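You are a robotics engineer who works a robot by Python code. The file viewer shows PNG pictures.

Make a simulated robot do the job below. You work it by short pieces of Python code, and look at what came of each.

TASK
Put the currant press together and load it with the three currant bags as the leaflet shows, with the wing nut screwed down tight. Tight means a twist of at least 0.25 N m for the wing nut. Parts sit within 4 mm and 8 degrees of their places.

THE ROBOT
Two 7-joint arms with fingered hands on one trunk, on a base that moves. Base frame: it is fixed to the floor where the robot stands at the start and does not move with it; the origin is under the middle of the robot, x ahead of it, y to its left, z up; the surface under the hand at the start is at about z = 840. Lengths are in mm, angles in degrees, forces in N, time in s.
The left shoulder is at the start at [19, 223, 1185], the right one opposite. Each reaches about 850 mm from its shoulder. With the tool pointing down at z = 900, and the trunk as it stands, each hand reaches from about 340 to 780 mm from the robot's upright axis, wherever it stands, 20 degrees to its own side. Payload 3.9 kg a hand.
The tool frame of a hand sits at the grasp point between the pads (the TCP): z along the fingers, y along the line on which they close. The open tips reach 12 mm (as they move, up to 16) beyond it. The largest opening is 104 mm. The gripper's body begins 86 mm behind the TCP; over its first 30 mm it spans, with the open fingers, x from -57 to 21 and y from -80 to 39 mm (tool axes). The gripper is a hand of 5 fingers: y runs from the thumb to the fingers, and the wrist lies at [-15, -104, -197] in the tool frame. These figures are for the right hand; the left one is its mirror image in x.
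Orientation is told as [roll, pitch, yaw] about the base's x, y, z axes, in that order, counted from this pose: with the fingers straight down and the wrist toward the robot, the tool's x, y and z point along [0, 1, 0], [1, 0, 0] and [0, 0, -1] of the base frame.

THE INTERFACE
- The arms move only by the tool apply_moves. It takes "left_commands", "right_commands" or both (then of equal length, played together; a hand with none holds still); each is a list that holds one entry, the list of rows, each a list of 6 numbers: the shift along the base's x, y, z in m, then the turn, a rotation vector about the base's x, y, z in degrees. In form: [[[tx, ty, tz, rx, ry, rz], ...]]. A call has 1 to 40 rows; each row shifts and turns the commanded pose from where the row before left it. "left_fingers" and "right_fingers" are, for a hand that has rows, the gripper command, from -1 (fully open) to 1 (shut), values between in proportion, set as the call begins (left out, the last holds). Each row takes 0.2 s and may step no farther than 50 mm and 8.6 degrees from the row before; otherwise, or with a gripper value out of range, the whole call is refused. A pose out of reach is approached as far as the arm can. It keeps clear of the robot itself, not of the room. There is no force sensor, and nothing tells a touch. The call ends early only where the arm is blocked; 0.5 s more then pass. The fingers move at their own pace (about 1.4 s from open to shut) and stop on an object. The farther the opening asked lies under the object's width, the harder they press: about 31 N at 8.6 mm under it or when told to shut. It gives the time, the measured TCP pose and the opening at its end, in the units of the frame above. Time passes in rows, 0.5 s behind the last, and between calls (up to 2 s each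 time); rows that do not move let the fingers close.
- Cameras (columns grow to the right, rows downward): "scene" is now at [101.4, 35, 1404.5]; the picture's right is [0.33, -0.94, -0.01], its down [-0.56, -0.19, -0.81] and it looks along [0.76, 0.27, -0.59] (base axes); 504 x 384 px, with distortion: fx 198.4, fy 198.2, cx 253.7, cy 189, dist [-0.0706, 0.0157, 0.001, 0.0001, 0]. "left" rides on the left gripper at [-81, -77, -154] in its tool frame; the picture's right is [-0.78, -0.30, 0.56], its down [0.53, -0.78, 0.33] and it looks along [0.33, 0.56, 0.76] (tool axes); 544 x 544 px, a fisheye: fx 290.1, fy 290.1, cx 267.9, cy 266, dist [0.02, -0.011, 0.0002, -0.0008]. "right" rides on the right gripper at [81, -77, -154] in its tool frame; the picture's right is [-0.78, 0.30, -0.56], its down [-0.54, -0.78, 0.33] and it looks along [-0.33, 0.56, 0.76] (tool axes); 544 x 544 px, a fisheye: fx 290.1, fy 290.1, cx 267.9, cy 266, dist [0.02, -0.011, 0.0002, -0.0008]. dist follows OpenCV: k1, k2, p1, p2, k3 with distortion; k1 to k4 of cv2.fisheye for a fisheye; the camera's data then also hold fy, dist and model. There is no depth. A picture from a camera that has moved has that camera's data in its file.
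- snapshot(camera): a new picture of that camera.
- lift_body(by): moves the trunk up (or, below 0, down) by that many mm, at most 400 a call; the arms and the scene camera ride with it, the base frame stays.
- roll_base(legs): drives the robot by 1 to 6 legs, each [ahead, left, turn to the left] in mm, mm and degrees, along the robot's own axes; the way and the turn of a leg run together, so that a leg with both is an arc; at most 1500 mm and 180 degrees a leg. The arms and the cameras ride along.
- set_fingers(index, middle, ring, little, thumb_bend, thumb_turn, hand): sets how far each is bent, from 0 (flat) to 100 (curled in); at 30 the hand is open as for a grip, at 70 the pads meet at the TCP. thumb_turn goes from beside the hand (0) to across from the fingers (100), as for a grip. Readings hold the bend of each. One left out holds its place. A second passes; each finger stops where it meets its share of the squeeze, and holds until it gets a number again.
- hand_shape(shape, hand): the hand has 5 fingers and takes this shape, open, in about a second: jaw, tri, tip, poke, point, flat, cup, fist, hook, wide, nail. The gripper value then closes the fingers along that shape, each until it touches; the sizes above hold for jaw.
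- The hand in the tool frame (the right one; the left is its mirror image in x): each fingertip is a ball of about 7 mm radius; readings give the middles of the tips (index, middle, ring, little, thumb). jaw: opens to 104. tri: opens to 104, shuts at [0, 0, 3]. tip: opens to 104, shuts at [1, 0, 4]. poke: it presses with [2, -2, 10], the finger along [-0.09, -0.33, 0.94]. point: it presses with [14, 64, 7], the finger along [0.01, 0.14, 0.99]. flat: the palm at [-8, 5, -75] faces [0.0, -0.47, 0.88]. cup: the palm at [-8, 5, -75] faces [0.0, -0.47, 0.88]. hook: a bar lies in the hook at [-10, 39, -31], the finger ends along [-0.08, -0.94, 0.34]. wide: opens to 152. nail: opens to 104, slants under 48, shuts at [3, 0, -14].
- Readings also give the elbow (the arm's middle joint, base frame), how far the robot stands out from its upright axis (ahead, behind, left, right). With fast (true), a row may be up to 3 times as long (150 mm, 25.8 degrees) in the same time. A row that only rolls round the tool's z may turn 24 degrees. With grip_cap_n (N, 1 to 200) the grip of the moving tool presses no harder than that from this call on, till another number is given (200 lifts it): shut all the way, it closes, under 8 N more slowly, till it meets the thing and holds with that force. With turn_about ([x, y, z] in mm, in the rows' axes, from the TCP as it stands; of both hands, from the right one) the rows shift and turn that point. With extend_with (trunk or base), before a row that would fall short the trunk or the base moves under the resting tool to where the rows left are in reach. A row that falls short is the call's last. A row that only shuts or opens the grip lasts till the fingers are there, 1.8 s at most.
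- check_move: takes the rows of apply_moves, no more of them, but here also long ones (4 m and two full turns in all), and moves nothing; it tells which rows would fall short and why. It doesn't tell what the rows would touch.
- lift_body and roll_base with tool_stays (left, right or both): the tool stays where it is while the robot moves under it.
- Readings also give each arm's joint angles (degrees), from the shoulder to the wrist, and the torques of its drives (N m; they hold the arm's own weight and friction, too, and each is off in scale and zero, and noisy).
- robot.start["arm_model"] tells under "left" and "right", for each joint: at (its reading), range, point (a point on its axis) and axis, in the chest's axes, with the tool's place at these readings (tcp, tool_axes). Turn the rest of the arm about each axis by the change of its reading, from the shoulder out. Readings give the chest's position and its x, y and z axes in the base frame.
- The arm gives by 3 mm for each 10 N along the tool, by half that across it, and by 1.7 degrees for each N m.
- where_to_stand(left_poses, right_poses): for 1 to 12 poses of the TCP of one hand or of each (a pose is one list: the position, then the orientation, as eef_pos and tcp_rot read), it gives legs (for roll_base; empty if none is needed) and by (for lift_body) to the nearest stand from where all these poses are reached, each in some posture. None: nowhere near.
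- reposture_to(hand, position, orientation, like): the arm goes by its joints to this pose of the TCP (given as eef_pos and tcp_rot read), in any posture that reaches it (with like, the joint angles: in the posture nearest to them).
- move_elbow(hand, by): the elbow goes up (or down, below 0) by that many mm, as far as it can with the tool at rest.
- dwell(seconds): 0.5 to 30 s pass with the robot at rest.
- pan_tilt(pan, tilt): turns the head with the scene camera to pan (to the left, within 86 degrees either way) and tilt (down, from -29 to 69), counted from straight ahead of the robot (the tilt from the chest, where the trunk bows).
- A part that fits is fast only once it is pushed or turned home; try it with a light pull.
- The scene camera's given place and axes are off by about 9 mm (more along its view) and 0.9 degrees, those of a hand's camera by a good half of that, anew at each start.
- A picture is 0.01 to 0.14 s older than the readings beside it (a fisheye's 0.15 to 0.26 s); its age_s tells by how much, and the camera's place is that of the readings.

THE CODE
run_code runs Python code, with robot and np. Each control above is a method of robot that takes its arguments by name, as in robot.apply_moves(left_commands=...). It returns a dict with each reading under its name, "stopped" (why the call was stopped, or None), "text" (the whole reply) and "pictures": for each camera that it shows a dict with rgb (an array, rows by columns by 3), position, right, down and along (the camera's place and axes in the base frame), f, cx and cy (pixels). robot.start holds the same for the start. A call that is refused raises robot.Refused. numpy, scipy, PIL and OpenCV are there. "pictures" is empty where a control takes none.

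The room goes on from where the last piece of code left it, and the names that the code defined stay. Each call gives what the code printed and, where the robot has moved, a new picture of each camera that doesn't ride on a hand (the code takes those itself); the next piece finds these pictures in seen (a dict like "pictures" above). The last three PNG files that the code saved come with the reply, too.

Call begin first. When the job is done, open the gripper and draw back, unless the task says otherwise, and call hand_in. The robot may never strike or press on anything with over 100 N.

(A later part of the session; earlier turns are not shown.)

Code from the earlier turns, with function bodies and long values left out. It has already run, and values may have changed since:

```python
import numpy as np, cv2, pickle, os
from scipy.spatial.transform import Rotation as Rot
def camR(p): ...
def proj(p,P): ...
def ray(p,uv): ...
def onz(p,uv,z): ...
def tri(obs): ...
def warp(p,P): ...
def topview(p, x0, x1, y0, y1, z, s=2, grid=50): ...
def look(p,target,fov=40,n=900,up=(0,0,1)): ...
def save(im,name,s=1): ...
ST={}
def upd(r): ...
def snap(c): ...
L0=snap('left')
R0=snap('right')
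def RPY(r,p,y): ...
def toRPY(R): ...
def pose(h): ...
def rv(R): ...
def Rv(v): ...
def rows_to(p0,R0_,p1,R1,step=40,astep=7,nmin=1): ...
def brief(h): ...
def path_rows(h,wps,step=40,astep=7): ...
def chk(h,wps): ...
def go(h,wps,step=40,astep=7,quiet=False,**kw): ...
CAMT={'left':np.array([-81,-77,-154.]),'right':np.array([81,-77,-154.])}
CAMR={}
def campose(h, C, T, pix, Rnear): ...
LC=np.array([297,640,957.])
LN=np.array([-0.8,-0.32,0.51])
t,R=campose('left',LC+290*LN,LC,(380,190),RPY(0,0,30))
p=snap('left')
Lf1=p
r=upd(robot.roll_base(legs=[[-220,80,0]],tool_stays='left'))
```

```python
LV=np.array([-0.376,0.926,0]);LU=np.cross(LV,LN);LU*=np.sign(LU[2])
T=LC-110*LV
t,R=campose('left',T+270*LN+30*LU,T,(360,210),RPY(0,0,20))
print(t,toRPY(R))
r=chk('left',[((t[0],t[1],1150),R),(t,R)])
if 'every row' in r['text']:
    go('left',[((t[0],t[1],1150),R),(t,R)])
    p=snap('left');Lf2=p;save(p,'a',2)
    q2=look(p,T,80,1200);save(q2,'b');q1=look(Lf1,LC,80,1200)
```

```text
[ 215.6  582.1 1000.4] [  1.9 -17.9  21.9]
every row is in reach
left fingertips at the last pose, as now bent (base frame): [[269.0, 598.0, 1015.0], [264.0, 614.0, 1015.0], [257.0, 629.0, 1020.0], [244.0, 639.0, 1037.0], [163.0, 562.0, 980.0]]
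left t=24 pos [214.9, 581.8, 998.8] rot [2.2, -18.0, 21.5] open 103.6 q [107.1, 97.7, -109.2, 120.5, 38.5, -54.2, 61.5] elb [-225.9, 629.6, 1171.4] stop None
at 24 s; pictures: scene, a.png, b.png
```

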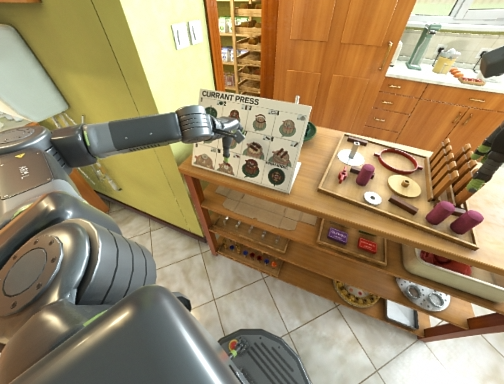

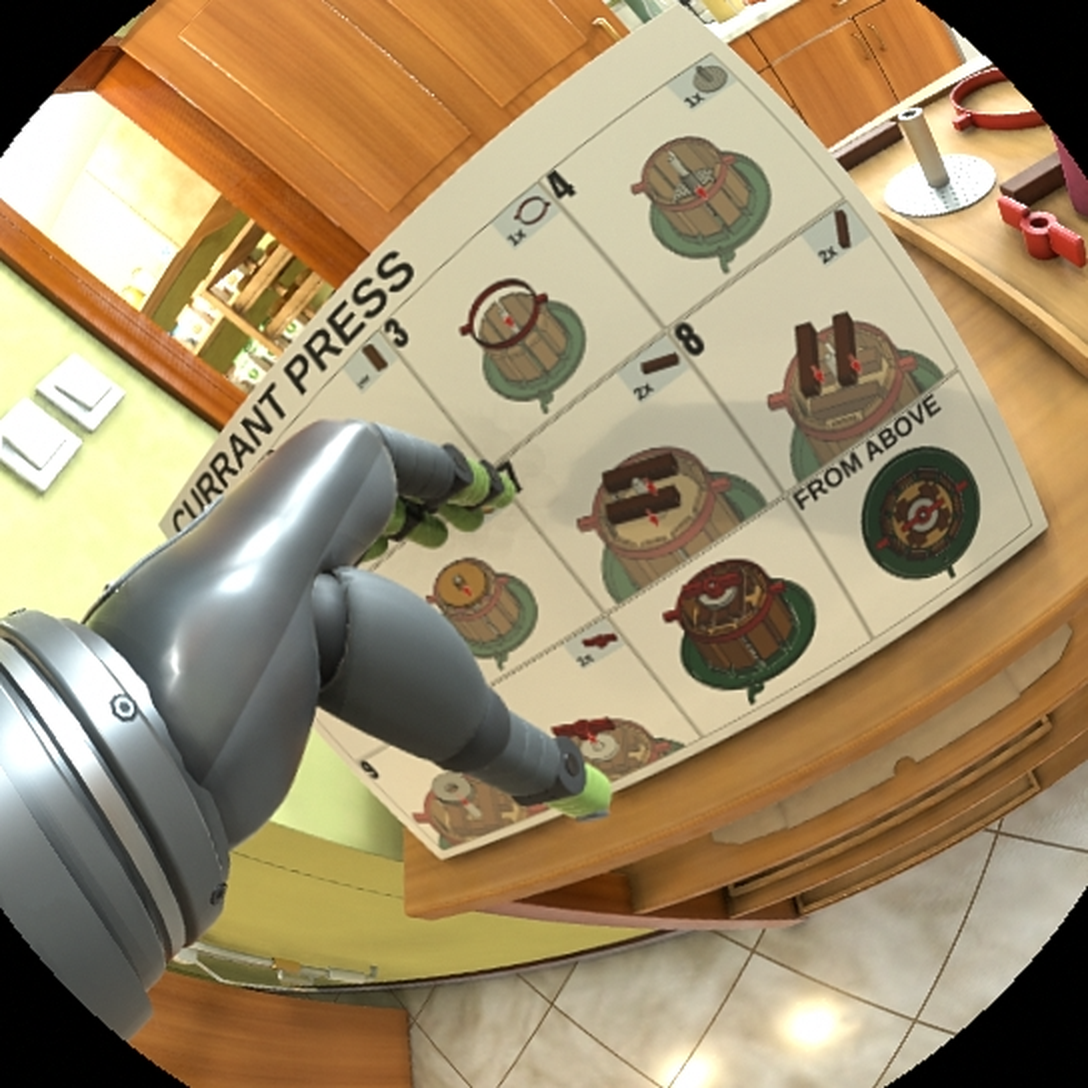

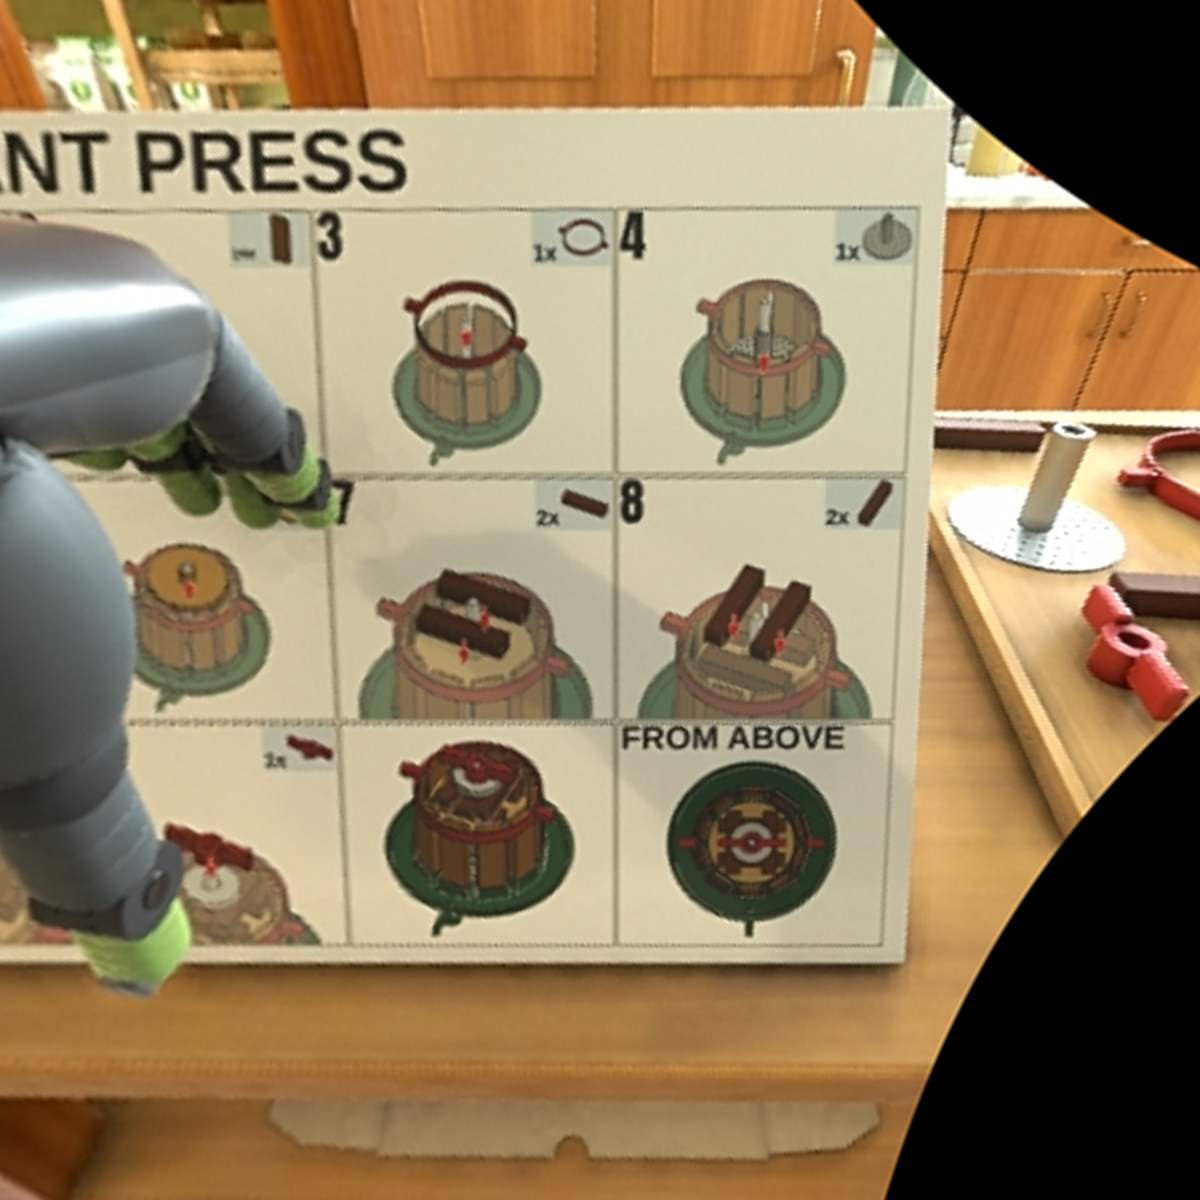

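```python
pts=[((633,261),(310,208)),((893,259),(616,208)),((634,491),(328,477)),((884,488),(616,475)),((635,704),(340,722)),((876,703),(615,722)),((636,903),(352,945)),((868,900),(614,945))]
X=[]
for a,b in pts:
    x,e=tri([(q1,np.array(a,float)),(q2,np.array(b,float))]);X.append(x);print(x,e)
X=np.array(X);c=X.mean(0);n=np.linalg.svd(X-c)[2][2];n*=np.sign(n[2]);print(c,n*100)
LN=n;LV=np.cross(LN,[0,0,1]);LV/=np.linalg.norm(LV);LV*=np.sign(LV[1]);LU=np.cross(LV,LN);LU*=np.sign(LU[2])
LO=c
def onL(p,uv):
    v=ray(p,np.array(uv,float));return p['position']+v*((LO-p['position'])@LN)/(v@LN)
for nm,q,uv in [('TL',q1,(80,178)),('BL',q1,(135,922)),('TR',q2,(948,107)),('BR',q2,(906,962))]:
    x=onL(q,uv);print(nm,x,(x-LO)@LV,(x-LO)@LU)
def cellc(i):
    r,cc=divmod(i-1,4)
    w=np.mean([(X[k]-X[k+1])@LV for k in(0,2,4,6)]);hh=((X[0]+X[1]-X[6]-X[7])@LU)/6
    return LO+LV*w*(2-cc)+LU*hh*(1-r)
def leaf(p,T,half=55,s=8):
    a=(np.arange(int(2*half*s))/s-half);U,V=np.meshgrid(a,a)
    return warp(p,T-U[...,None]*LV-V[...,None]*LU)
print([cellc(i) for i in (1,4,12)])
```

```text
[ 349.6  646.8 1082.2] [0.0, 0.0]
[ 390.3  553.1 1082. ] [0.6, 0.7]
[ 311.8  631.  1003.9] [0.3, 0.3]
[ 349.9  536.7 1004.6] [0.4, 0.5]
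[270.8 614.  927.3] [0.9, 1.0]
[307.9 520.  927.7] [0.7, 0.8]
[230.7 597.3 850.7] [0.7, 0.7]
[267.3 504.  852.4] [1.2, 1.3]
[309.8 575.4 966.4] [-80.7 -32.5  49.4]
TL [ 286.4  849.8 1108.6] 263.3231972037832 163.58878616121638
BL [146.9 796.3 845.8] 265.8087416636108 -138.69386425452726
TR [ 445.1  456.8 1109.2] -160.48960700772452 164.34644100222215
BR [306.3 398.7 844.5] -162.5325973437926 -140.1436725351614
[array([ 274.6,  779.5, 1043.1]), array([ 388.1,  497.7, 1043.1]), array([307.1, 465.1, 889.6])]
at 24 s; pictures: none, as the robot has not moved
```

```python
upd(robot.hand_shape(shape='fist',hand='left'))
def box(lo,hi): return np.array([[x,y,z] for x in(lo[0],hi[0]) for y in(lo[1],hi[1]) for z in(lo[2],hi[2])],float)
FB=box([-28,-52,-129],[58,41,-12])
def view_leaf(T,dist,pix,yaw=20,up=20,run=True):
    t,R=campose('left',T+dist*LN+up*LU,T,pix,RPY(0,0,yaw))
    B=t+FB@R.T
    cl=((B-LO)@LN).min();print(t,toRPY(R),'clear',round(cl),'minz',round(B[:,2].min()))
    if cl<22 or B[:,2].min()<870 or not run: return None
    p0,R0_=pose('left')
    w=[(p0+25*LN,R0_),(t+25*LN,R),(t,R)]
    r=robot.check_move(left_commands=[path_rows('left',w,1e4,170)])
    if 'every row' not in r['text']: print(r['text']);return None
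    go('left',w,step=25,astep=5)
    return snap('left')
T=(cellc(12)+cellc(11))/2
for d in (150,165,180): view_leaf(cellc(12),d,(410,190),run=False)
```

```text
[252.6 566.5 873.9] [  7.1 -20.3  29.4] clear -20 minz 864
[241.6 562.1 882.4] [  6.9 -21.   29.5] clear -5 minz 872
[230.4 557.6 890.8] [  6.8 -21.5  29.6] clear 10 minz 880
at 25 s; pictures: scene
```

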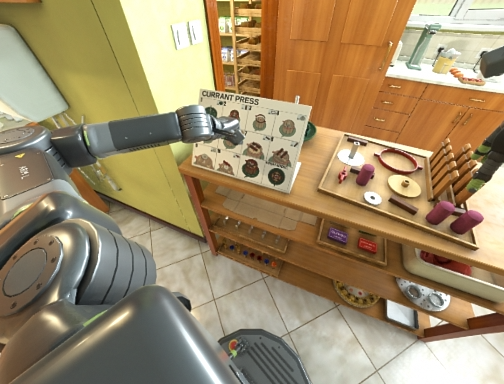

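```python
for pix in [(470,200),(440,120),(330,70),(480,280)]:
  for up in(0,-30):
    print(pix,up,end=' ');view_leaf(cellc(12),165,pix,up=up,run=False)
```

```text
(470, 200) 0 [227.1 579.8 899.7] [  7.  -35.6  38.3] clear 17 minz 876
(470, 200) -30 [222.  577.3 889.8] [  0.2 -44.7  43.6] clear 25 minz 862
(440, 120) 0 [194.3 571.1 869.4] [ 10.  -20.6  41.3] clear 19 minz 858
(440, 120) -30 [195.3 569.1 853.3] [  3.6 -29.4  45.1] clear 19 minz 837
(330, 70) 0 [186.5 538.2 829.7] [ 7.2 -0.8 32.8] clear 9 minz 837
(330, 70) -30 [195.3 539.4 813.9] [  4.  -10.7  33.7] clear -1 minz 814
(480, 280) 0 [259.  577.4 932.4] [  4.4 -48.9  33.1] clear 20 minz 900
(480, 280) -30 [248.1 574.  928.7] [ -2.4 -58.6  39.3] clear 37 minz 889
at 25 s; pictures: none, as the robot has not moved
```

```python
LP={}
for i in (12,8,4,3,7,11):
    p=view_leaf(cellc(i),172,(470,230),up=-5)
    if p is not None: LP[i]=p
ims=[leaf(LP[i],cellc(i),52,7)[60:-60] if i in LP else np.zeros((608,728,3),np.uint8) for i in (12,8,4,3,7,11)]
save(np.hstack([ims[0],ims[5]]),'a');save(np.hstack([ims[4],ims[1]]),'b');save(np.hstack([ims[3],ims[2]]),'c')
```

```text
[235.  575.9 912.1] [  4.9 -41.7  36.4] clear 24 minz 885
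left t=28 pos [233.5, 575.7, 912.9] rot [4.5, -41.4, 36.8] open 0.0 q [90.4, 77.8, -127.5, 118.6, -13.3, -82.1, 119.2] elb [-113.7, 617.0, 1166.5] stop None
[275.5 592.2 988.9] [  4.9 -41.7  36.4] clear 24 minz 961
left t=30 pos [277.1, 593.9, 989.4] rot [4.7, -41.9, 36.9] open 0.0 q [97.1, 80.4, -117.5, 116.4, -3.3, -75.2, 104.9] elb [-127.0, 617.9, 1178.7] stop None
[ 316.   608.5 1065.7] [  4.9 -41.7  36.4] clear 24 minz 1038
left t=32 pos [313.4, 606.4, 1065.6] rot [5.3, -41.7, 35.9] open 0.0 q [102.4, 79.2, -108.2, 111.3, 7.9, -70.9, 90.8] elb [-121.1, 619.2, 1187.7] stop None
[ 278.2  702.5 1065.7] [  4.9 -41.7  36.4] clear 24 minz 1038
left t=34 pos [277.9, 702.2, 1065.8] rot [4.5, -41.7, 36.8] open 0.0 q [100.6, 90.9, -104.9, 105.1, 7.7, -54.5, 85.8] elb [-188.3, 628.6, 1179.0] stop None
[237.7 686.2 988.9] [  4.9 -41.7  36.4] clear 24 minz 961
left t=36 pos [239.7, 686.3, 988.3] rot [5.2, -41.6, 36.3] open 0.0 q [93.5, 94.2, -111.8, 111.3, -6.5, -57.3, 101.4] elb [-206.8, 627.8, 1171.5] stop None
[197.2 669.9 912.1] [  4.9 -41.7  36.4] clear 24 minz 885
left t=38 pos [196.1, 671.8, 913.6] rot [5.1, -41.7, 36.0] open 0.0 q [85.2, 92.4, -122.4, 112.0, -22.1, -63.4, 120.7] elb [-200.2, 628.1, 1173.7] stop None
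at 38 s; pictures: scene, a.png, b.png, c.png
```

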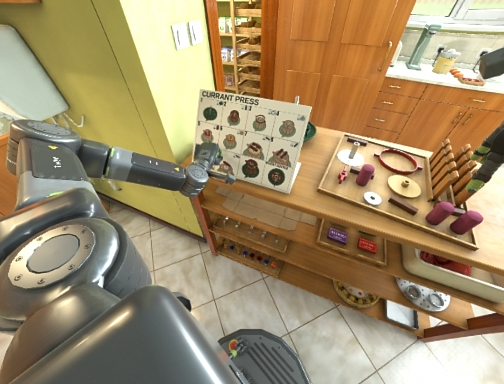

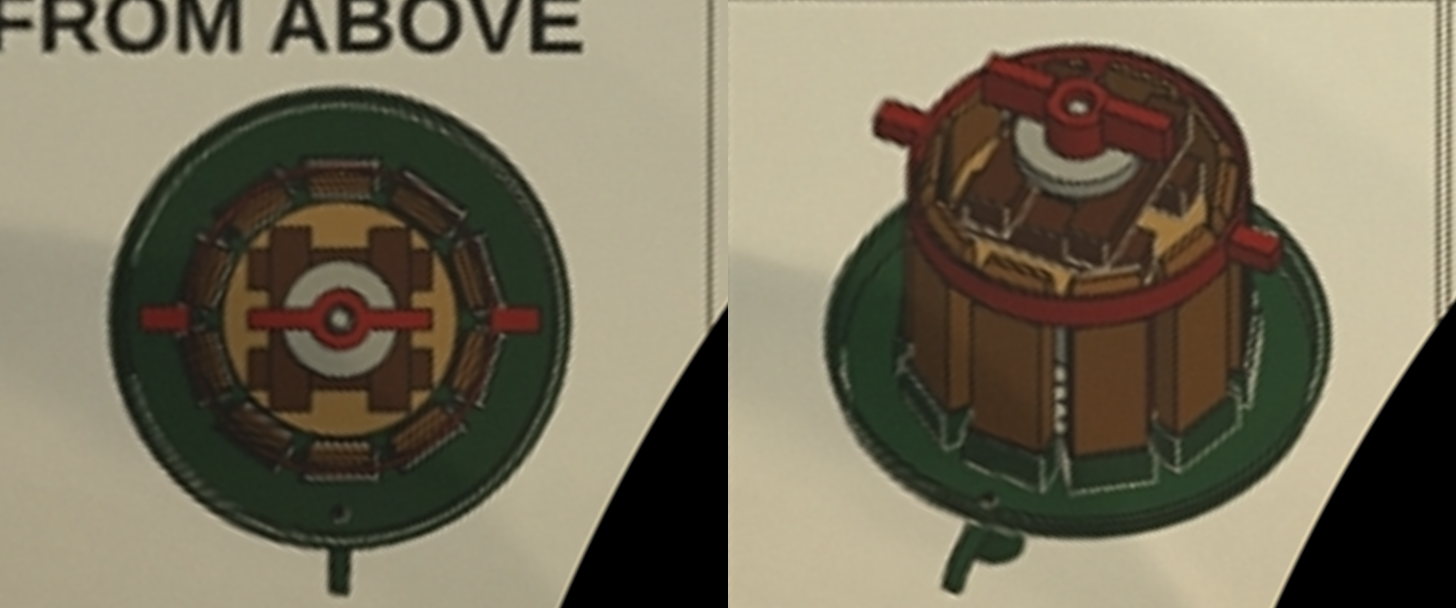

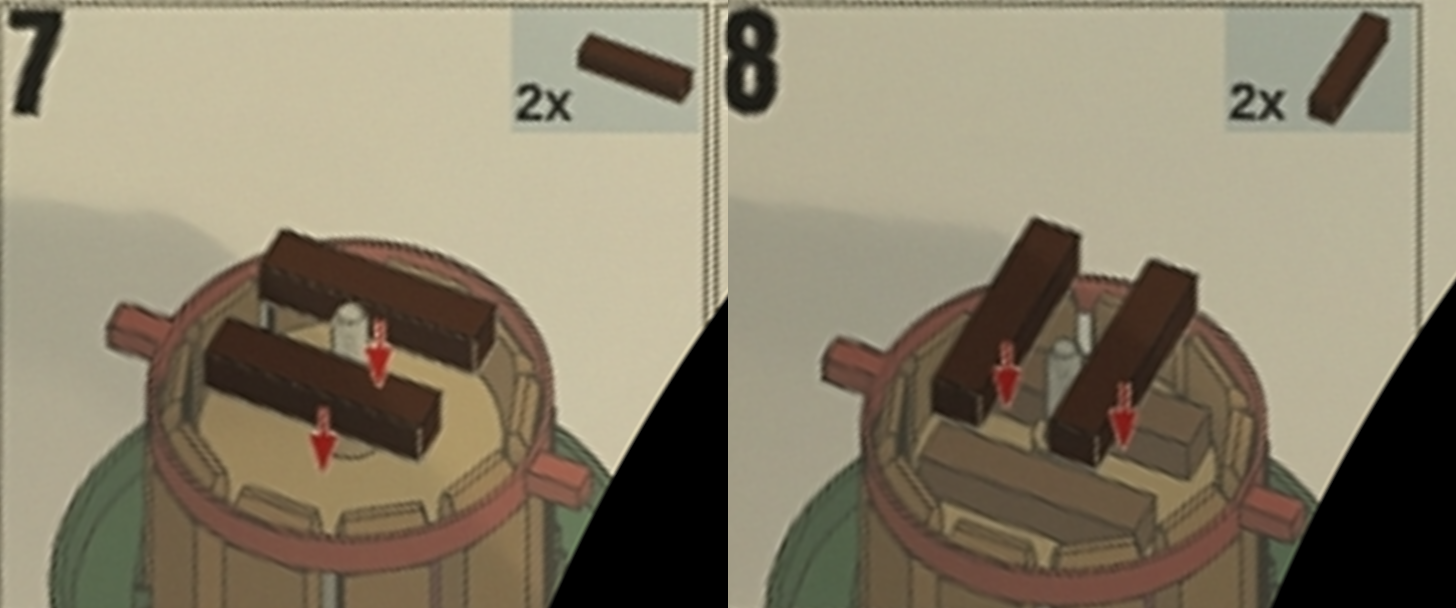

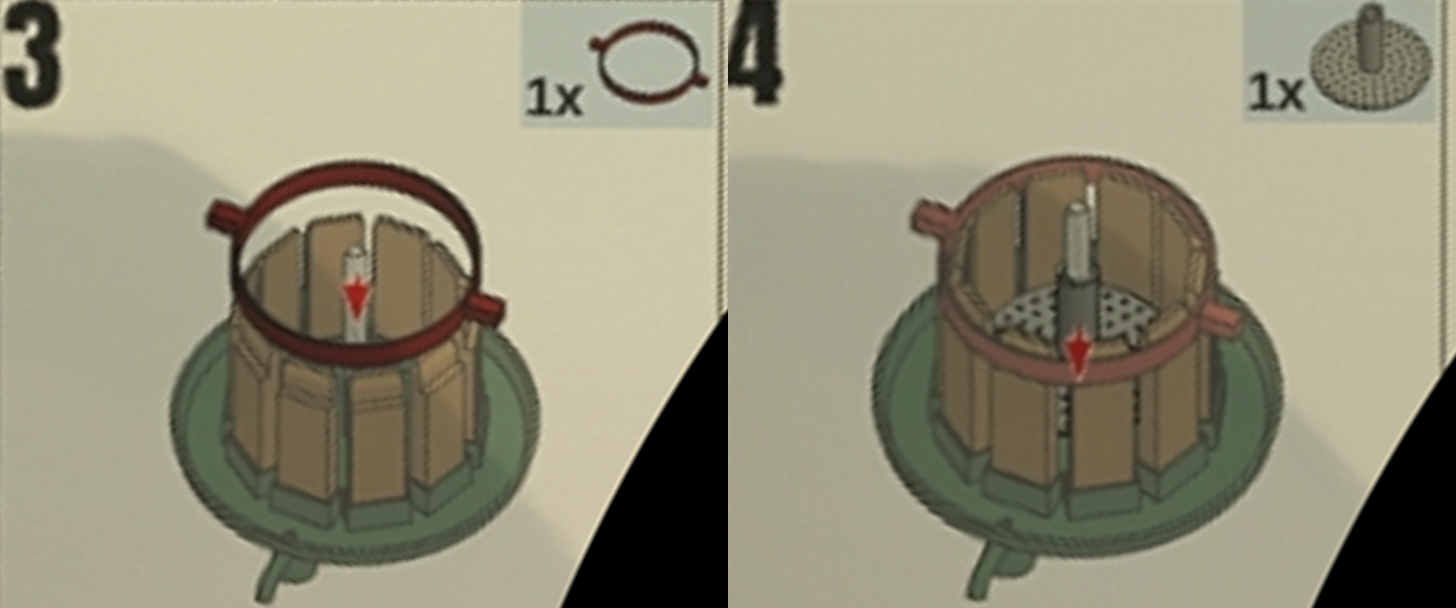

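```python
for i in (10,6,2,5):
    p=view_leaf(cellc(i),172,(470,230),up=-5)
    if p is not None: LP[i]=p
def lf(i,j=None): 
    j=j or i
    return leaf(LP[j],cellc(i),52,7)[60:-60] if j in LP else np.zeros((608,728,3),np.uint8)
save(np.hstack([lf(1,5),lf(2)]),'a');save(np.hstack([lf(5),lf(6)]),'b');save(np.hstack([lf(9,5),lf(10)]),'c')
```

```text
[159.4 763.8 912.1] [  4.9 -41.7  36.4] clear 24 minz 885
left t=40 pos [161.5, 763.0, 911.2] rot [4.5, -42.1, 36.8] open 0.0 q [84.1, 100.6, -120.9, 101.5, -30.7, -47.6, 129.2] elb [-243.6, 626.8, 1178.1] stop None
[199.9 780.1 988.9] [  4.9 -41.7  36.4] clear 24 minz 961
left t=42 pos [198.5, 780.1, 987.4] rot [5.1, -41.5, 36.4] open 0.0 q [82.4, 101.7, -103.1, 100.4, -12.0, -39.4, 107.8] elb [-247.3, 625.0, 1182.9] stop None
[ 240.3  796.4 1065.7] [  4.9 -41.7  36.4] clear 24 minz 1038
left t=44 pos [240.3, 797.5, 1066.7] rot [5.1, -41.8, 36.4] open 0.0 q [80.9, 97.9, -86.1, 94.4, 9.6, -36.7, 83.5] elb [-225.6, 627.8, 1188.8] stop None
[162.  874.  988.9] [  4.9 -41.7  36.4] clear 24 minz 961
left t=46 pos [162.7, 872.6, 988.7] rot [4.9, -41.8, 36.4] open 0.0 q [93.7, 104.5, -111.3, 83.8, -20.0, -20.7, 113.1] elb [-263.5, 622.8, 1171.6] stop None
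at 46 s; pictures: scene, a.png, b.png, c.png
```

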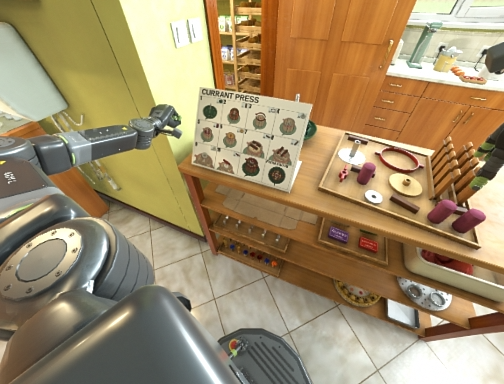

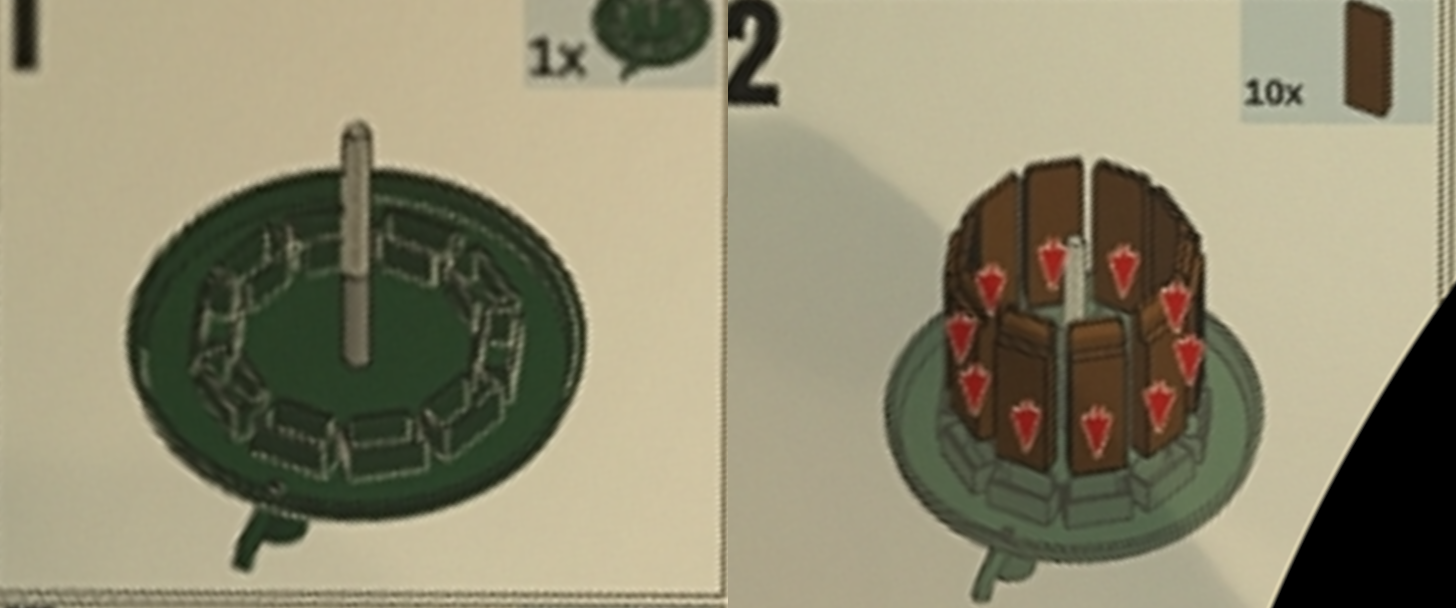

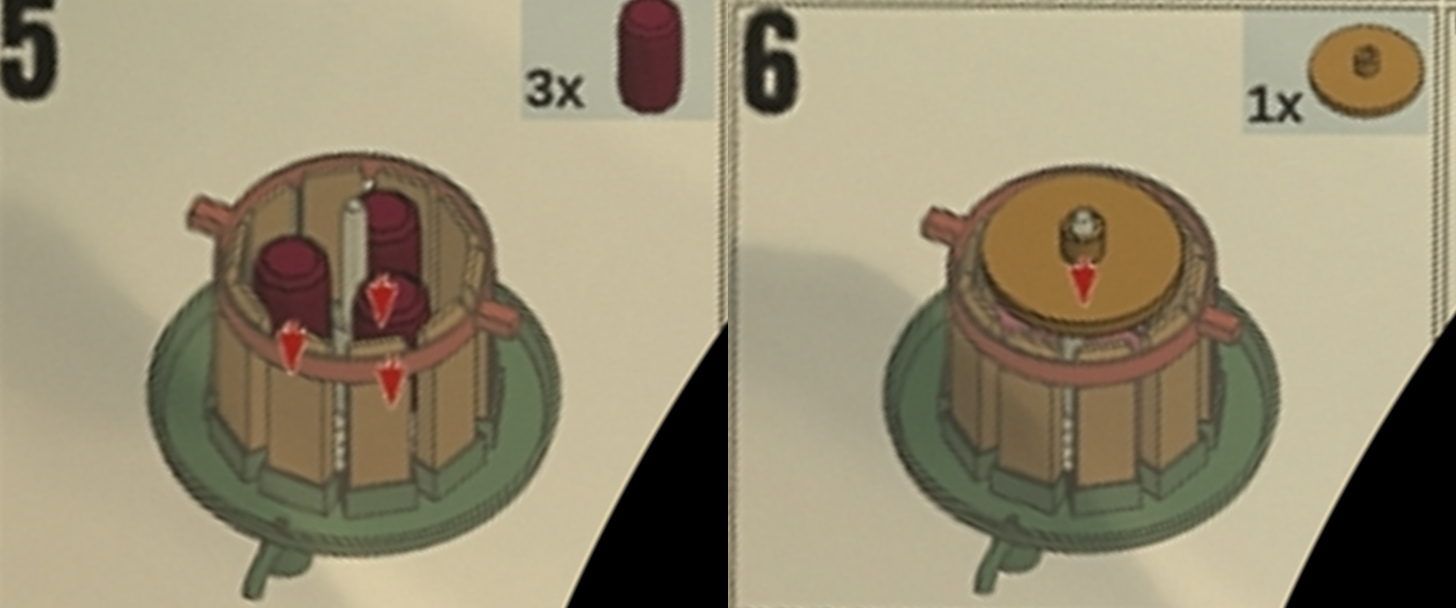

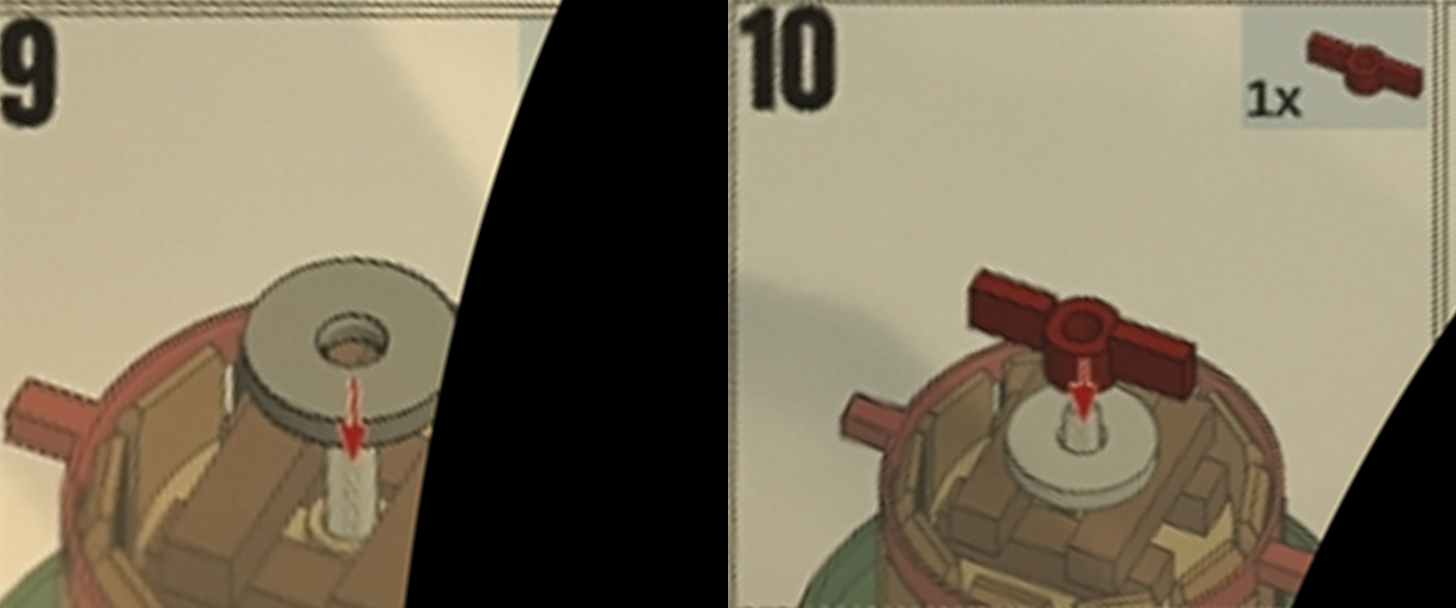

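```python
p0,R_=pose('left')
go('left',[(p0+60*LN,R_),((60,700,1150),RPY(0,-20,25)),((170,420,1170),RPY(0,0,0))])
upd(robot.hand_shape(shape='jaw',hand='left'))
SS=[]
for pan,tilt in [(20,15),(-25,20)]:
    upd(robot.pan_tilt(pan=pan,tilt=tilt)); SS.append(snap('scene'))
save(np.hstack([s['rgb'] for s in SS]),'a',1.6)
save(topview(R0,-500,3500,-2500,1500,0,0.25,250),'b')
save(topview(SS[1],-500,3500,-2500,1500,0,0.25,250),'c')
```

```text
left t=52 pos [171.1, 419.9, 1169.3] rot [-0.2, 0.4, 0.1] open 0.0 q [91.0, 75.5, -49.6, 119.9, 84.1, -97.5, 40.9] elb [-101.4, 614.0, 1193.2] stop None
at 57 s; pictures: scene, a.png, b.png, c.png
```

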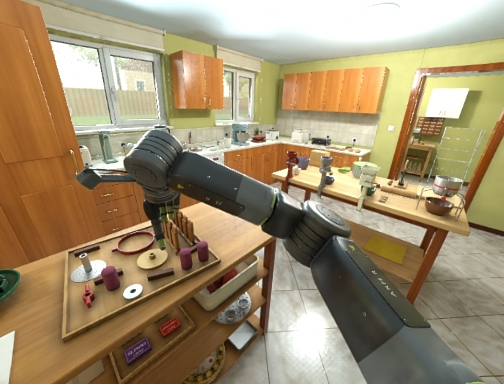

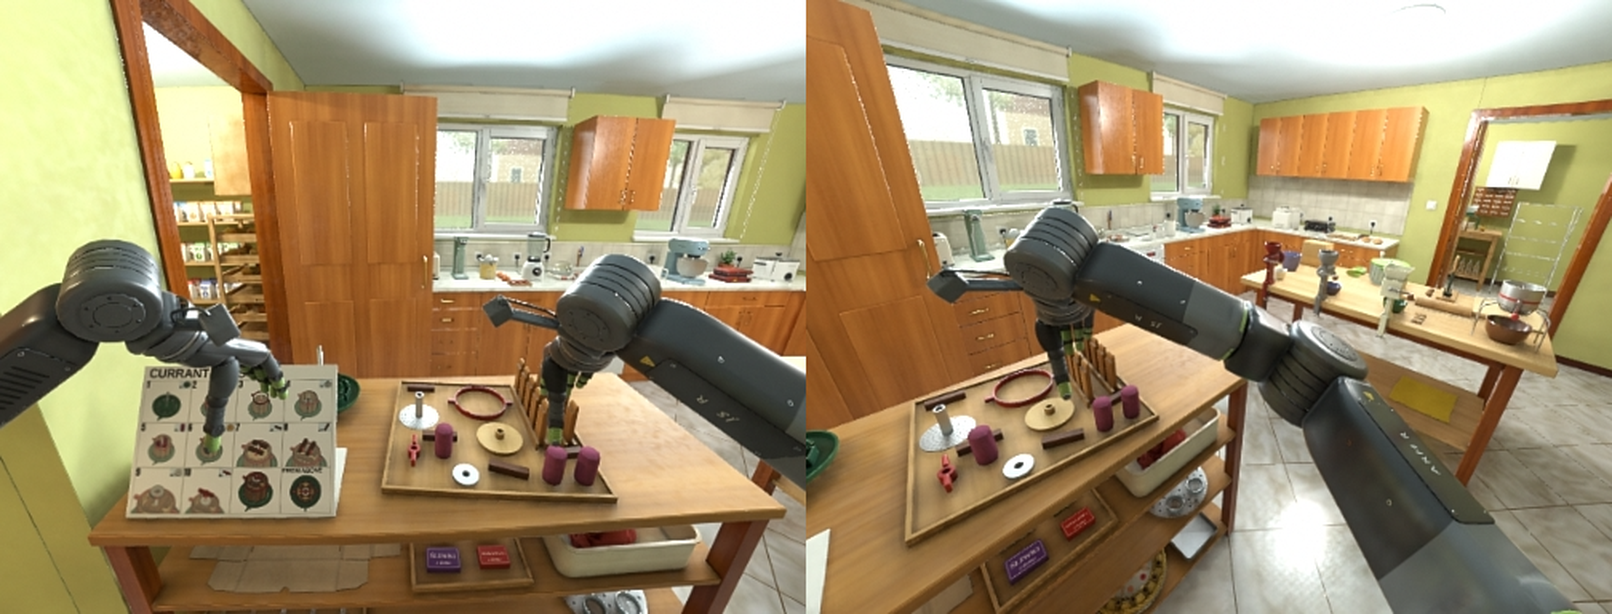

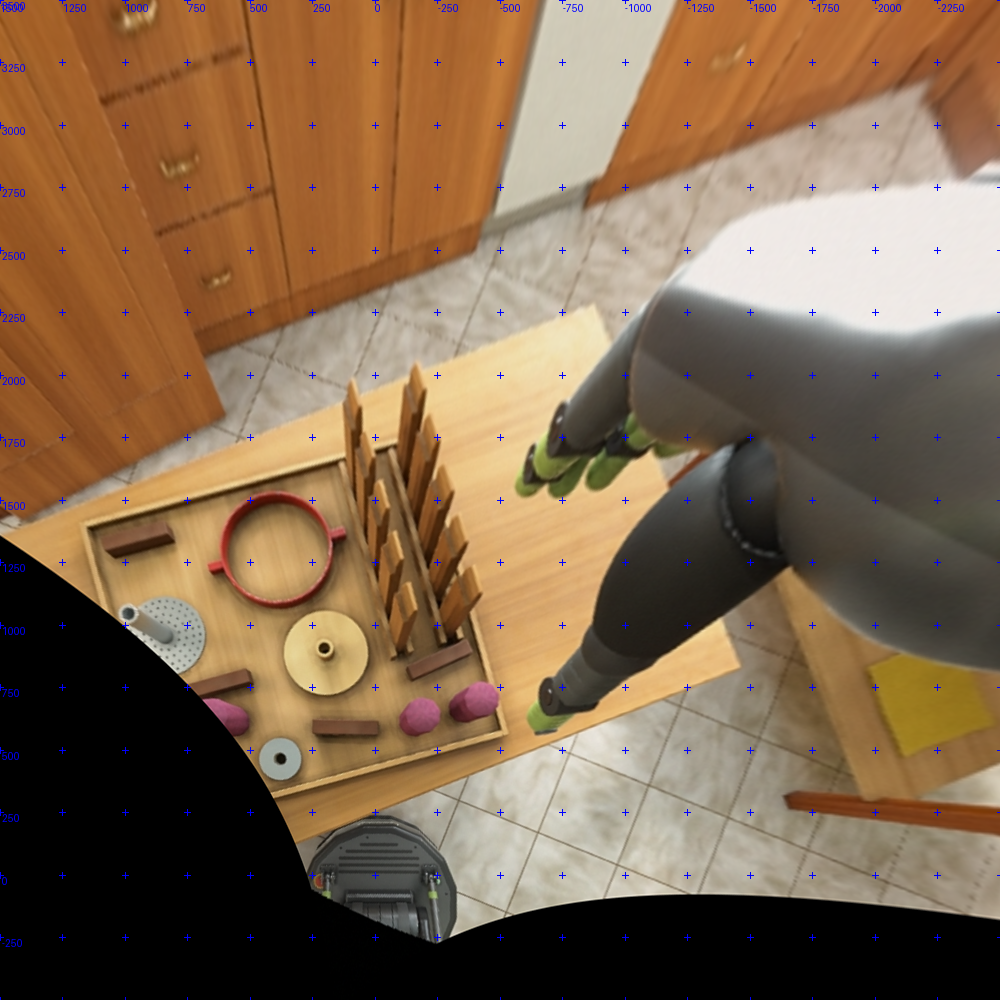

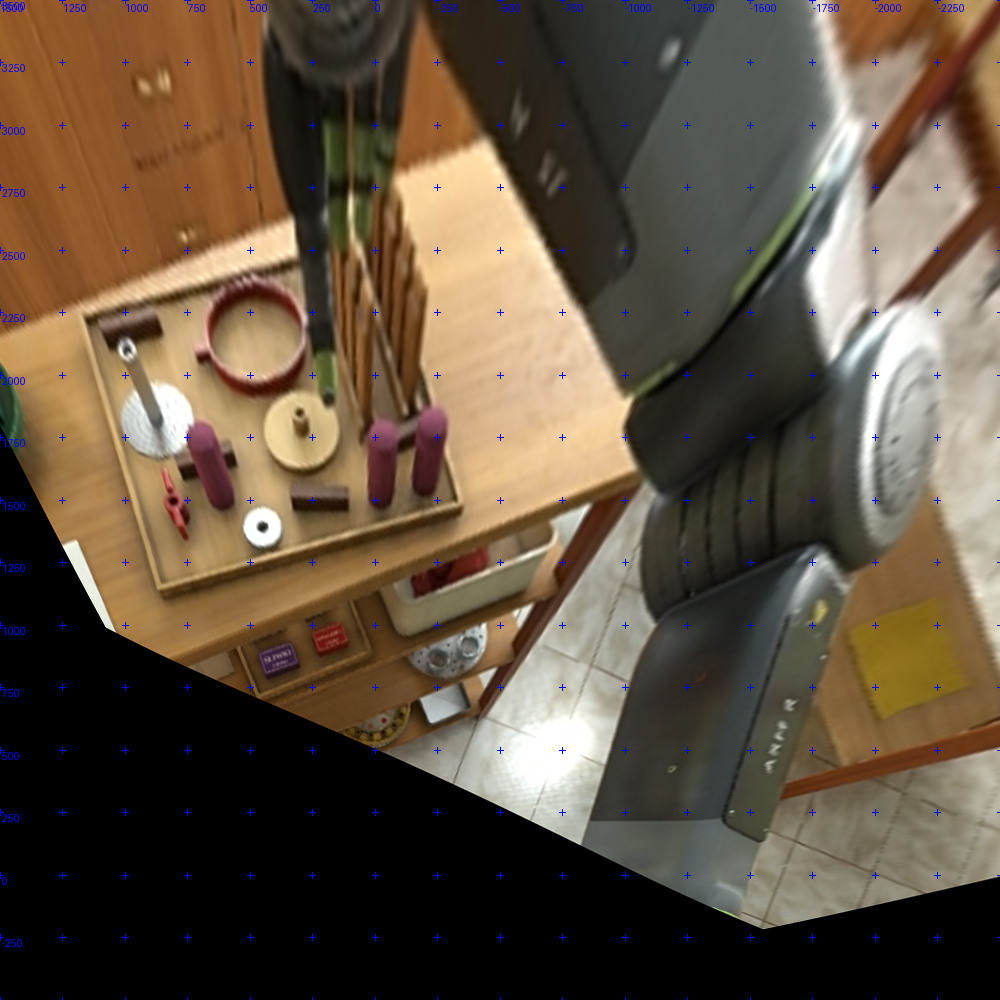

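```python
import time
TA=np.radians(20);Uv=np.array([np.cos(TA),np.sin(TA)]);Vv=np.array([-np.sin(TA),np.cos(TA)])
def uv2xy(u,v): return u*Uv+v*Vv
def xy2uv(p): return np.array([p[:2]@Uv,p[:2]@Vv])
for nm,px in [('backright',(660,412)),('frontright',(701,828))]: print(nm,xy2uv(onz(R0,np.array(px)/2,840)))
def drive(x,y,hd,**kw):
    x0,y0,h0=ST['robot x, y, heading'];a=np.radians(h0)
    d=np.array([x-x0,y-y0]);dh=(hd-h0+180)%360-180
    leg=[d@[np.cos(a),np.sin(a)],d@[-np.sin(a),np.cos(a)],0]
    legs=[]
    if np.hypot(*leg[:2])>2: legs.append([float(q) for q in leg])
    if abs(dh)>0.5: legs.append([0,0,float(dh)])
    if not legs: return
    r=upd(robot.roll_base(legs=legs,**kw))
    b=ST['robot x, y, heading'];print('base',b,'uv',xy2uv(np.array(b)),'out',ST['stands out'],'stop',r['stopped'])
    return r
go('left',[((300,230,1170),RPY(0,0,0))])
upd(robot.pan_tilt(pan=-70,tilt=35))
drive(*uv2xy(-100,-100),20)
s1=snap('scene');upd(robot.pan_tilt(pan=-85,tilt=55));s2=snap('scene');r1=snap('right')
save(np.hstack([s1['rgb'],s2['rgb']]),'a',1.5)
```

```text
backright [ 962.3 -648.3]
frontright [ 402.2 -672.7]
left t=60 pos [297.6, 232.6, 1168.9] rot [0.0, -0.1, 0.0] open 96.7 q [97.9, 36.3, -63.3, 99.6, 66.3, -100.4, 55.2] elb [72.3, 481.7, 1219.4] stop None
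base [-56.3, -129.2, 19.6] uv [ -97.1 -102.2] out [639.0, 369.0, 479.0, 377.0] stop None
at 67 s; pictures: scene, a.png
```

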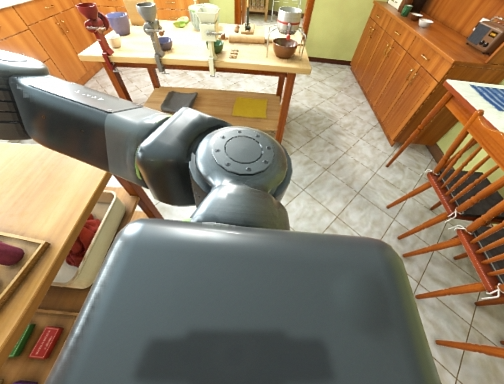

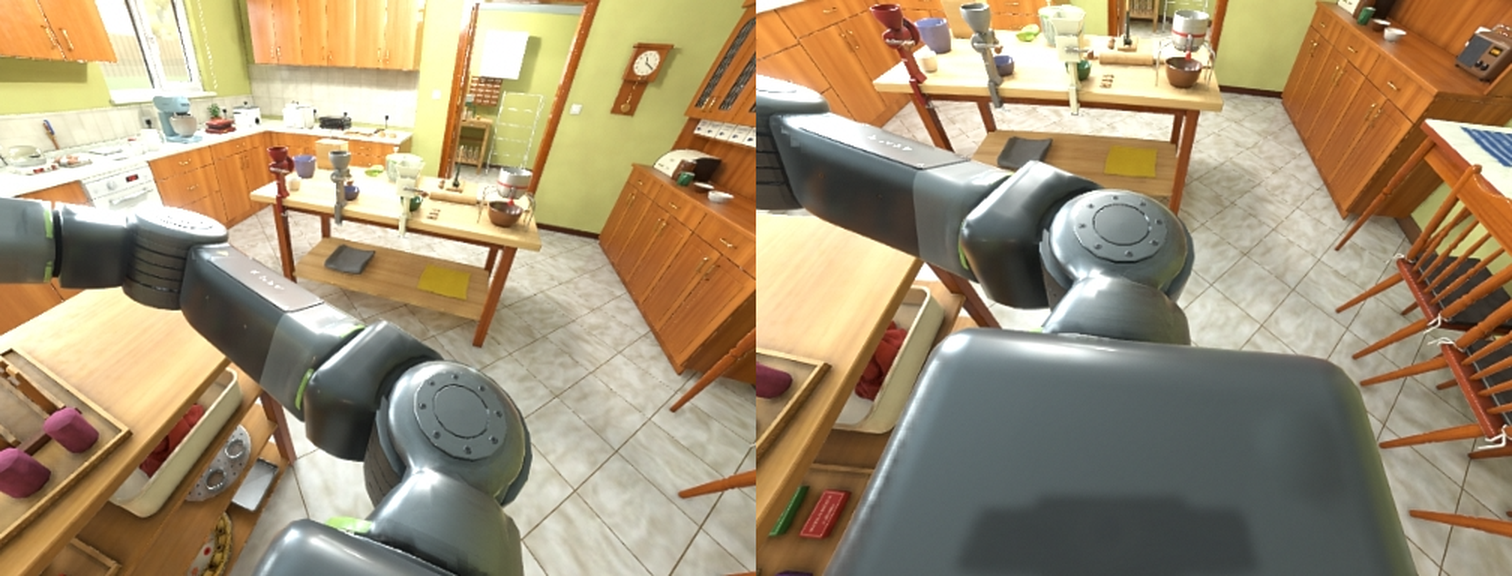

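```python
for nm,px,z in [('chair',(680,495),0),('legB',(672,410),0),('t2leg',(477,345),0),('t2leg2',(290,283),0),('t2c',(540,247),840),('t2c2',(250,198),840),('grind',(401,236),700),('grind',(338,228),700),('ourleg',(292,460),0)]:
    print(nm,xy2uv(onz(s1,np.array(px)/1.5,z)))
upd(robot.pan_tilt(pan=0,tilt=40))
drive(*uv2xy(-50,-1050),20)
s1=snap('scene');r1=snap('right');l1=snap('left')
save(np.hstack([l1['rgb'],r1['rgb']]),'a',1.4)
```

```text
chair [-1177.5 -1066.2]
legB [-1322.4 -1543.4]
t2leg [ -239.7 -1648.8]
t2leg2 [ 1233.  -1776.3]
t2c [ -332.9 -1437.9]
t2c2 [ 1100.8 -1407.5]
grind [  298.8 -1565. ]
grind [  641.6 -1520.1]
ourleg [ 470.3 -631.4]
base [314.2, -1000.5, 19.9] uv [  -46.9 -1047.6] out [639.0, 369.0, 481.0, 376.0] stop None
at 76 s; pictures: scene, a.png
```

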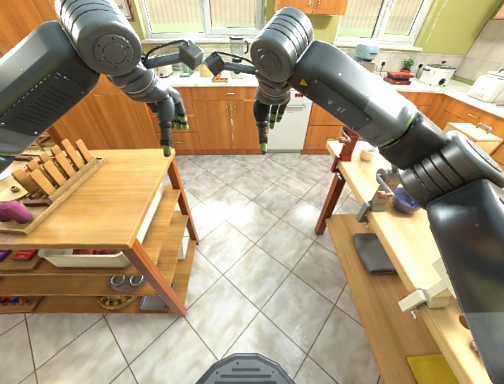

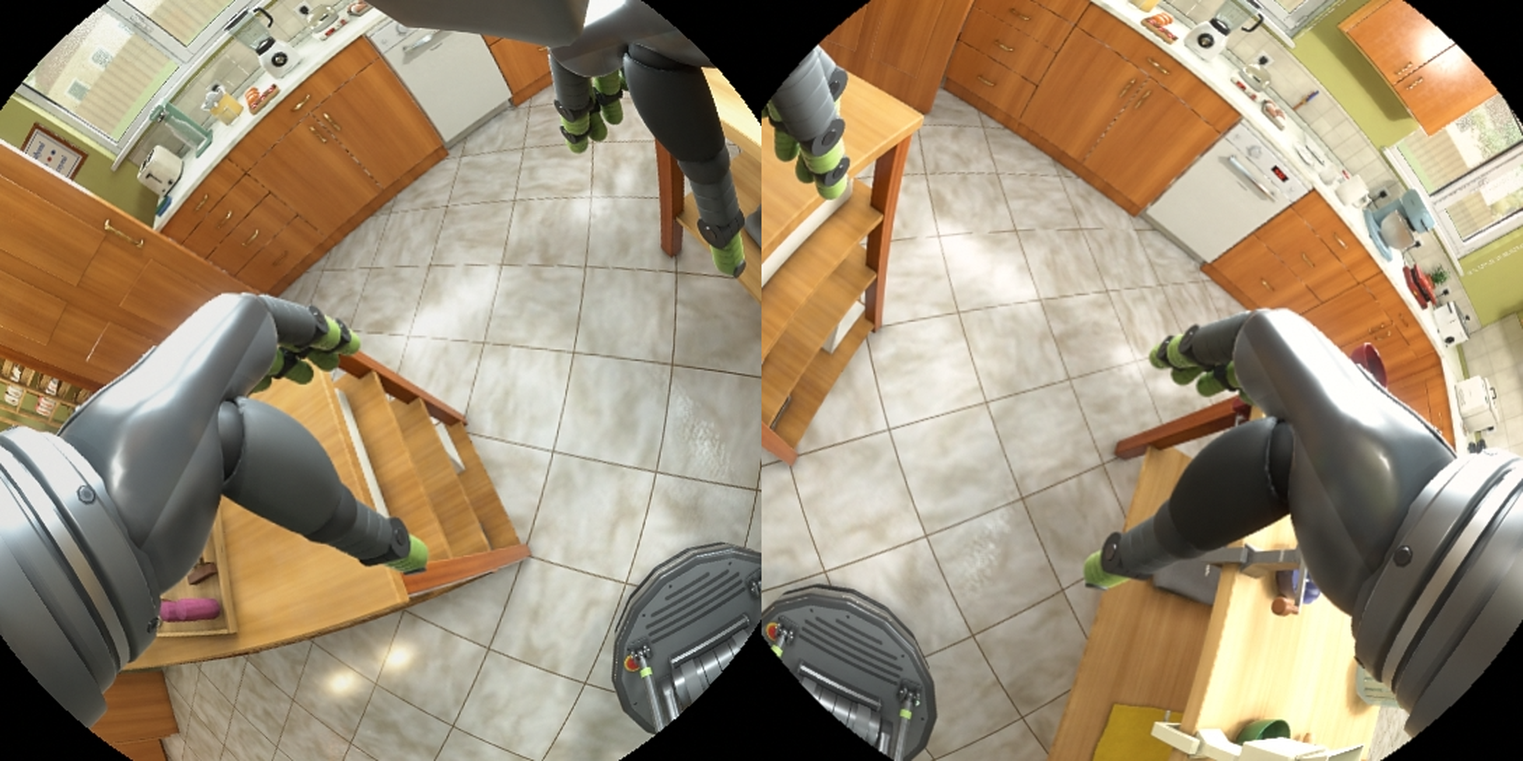

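```python
go('left',[(pose('left')[0]+np.r_[Vv*60-Uv*40,0],None)])
drive(*uv2xy(0,-1030),20)
drive(*uv2xy(1430,-1030),20)
upd(robot.pan_tilt(pan=80,tilt=25));s1=snap('scene')
l1=snap('left')
save(s1,'a',2)
```

```text
left t=79 pos [691.8, -635.7, 1170.2] rot [-0.1, -0.3, 20.1] open 96.7 q [95.9, 47.9, -58.8, 108.9, 70.8, -101.5, 53.0] elb [393.4, -493.2, 1207.1] stop None
base [349.9, -964.5, 20.0] uv [   -1.1 -1026. ] out [640.0, 368.0, 534.0, 376.0] stop None
base [1687.6, -489.8, 20.0] uv [ 1418.3 -1037.5] out [638.0, 369.0, 534.0, 376.0] stop None
at 91 s; pictures: scene, a.png
```

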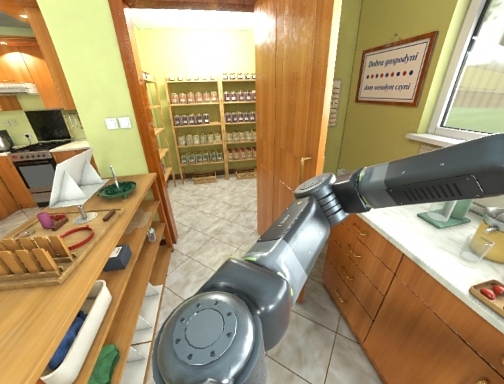

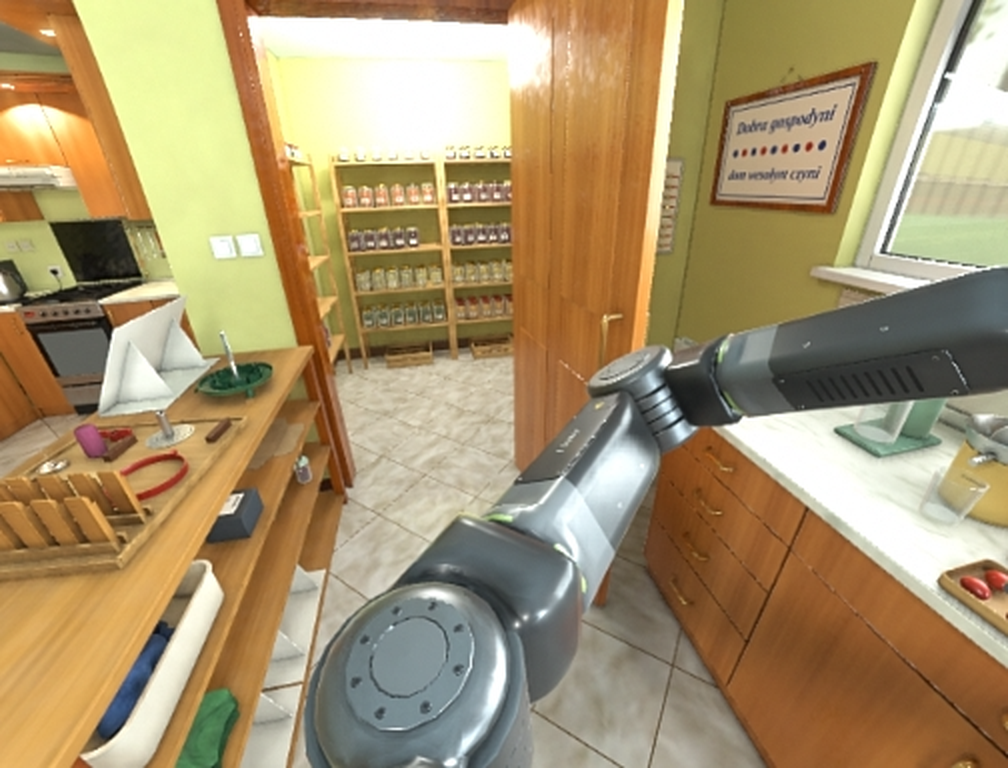

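```python
drive(*uv2xy(1418,-900),20)
upd(robot.roll_base(legs=[[0,0,90],[0,0,90]]));print(ST['robot x, y, heading'],ST['stopped'])
upd(robot.pan_tilt(pan=0,tilt=45))
drive(*uv2xy(1400,0),200)
s1=snap('scene');r1=snap('right');l1=snap('left')
save(np.hstack([l1['rgb'],r1['rgb']]),'a',1.6)
brief('left');brief('right')
```

```text
base [1647.1, -363.0, 19.8] uv [1423.6 -904.4] out [639.0, 369.0, 535.0, 374.0] stop None
[1647.1, -363.3, -159.3] None
base [1313.7, 496.0, -161.1] uv [1404.1   16.8] out [639.0, 369.0, 533.0, 376.0] stop None
left t=111 pos [931.9, 134.7, 1168.5] rot [0.0, -0.2, -160.8] open 96.7 q [95.8, 48.0, -58.8, 108.9, 70.8, -101.5, 52.9] elb [1226.7, -17.3, 1206.0] stop None
right t=111 pos [769.0, 351.1, 1150.9] rot [-0.1, 0.3, -161.0] open 103.8 q [97.1, 16.9, -66.3, 83.4, -122.0, 98.3, -122.3] elb [896.6, 670.6, 1216.4] stop None
at 111 s; pictures: scene, a.png
```

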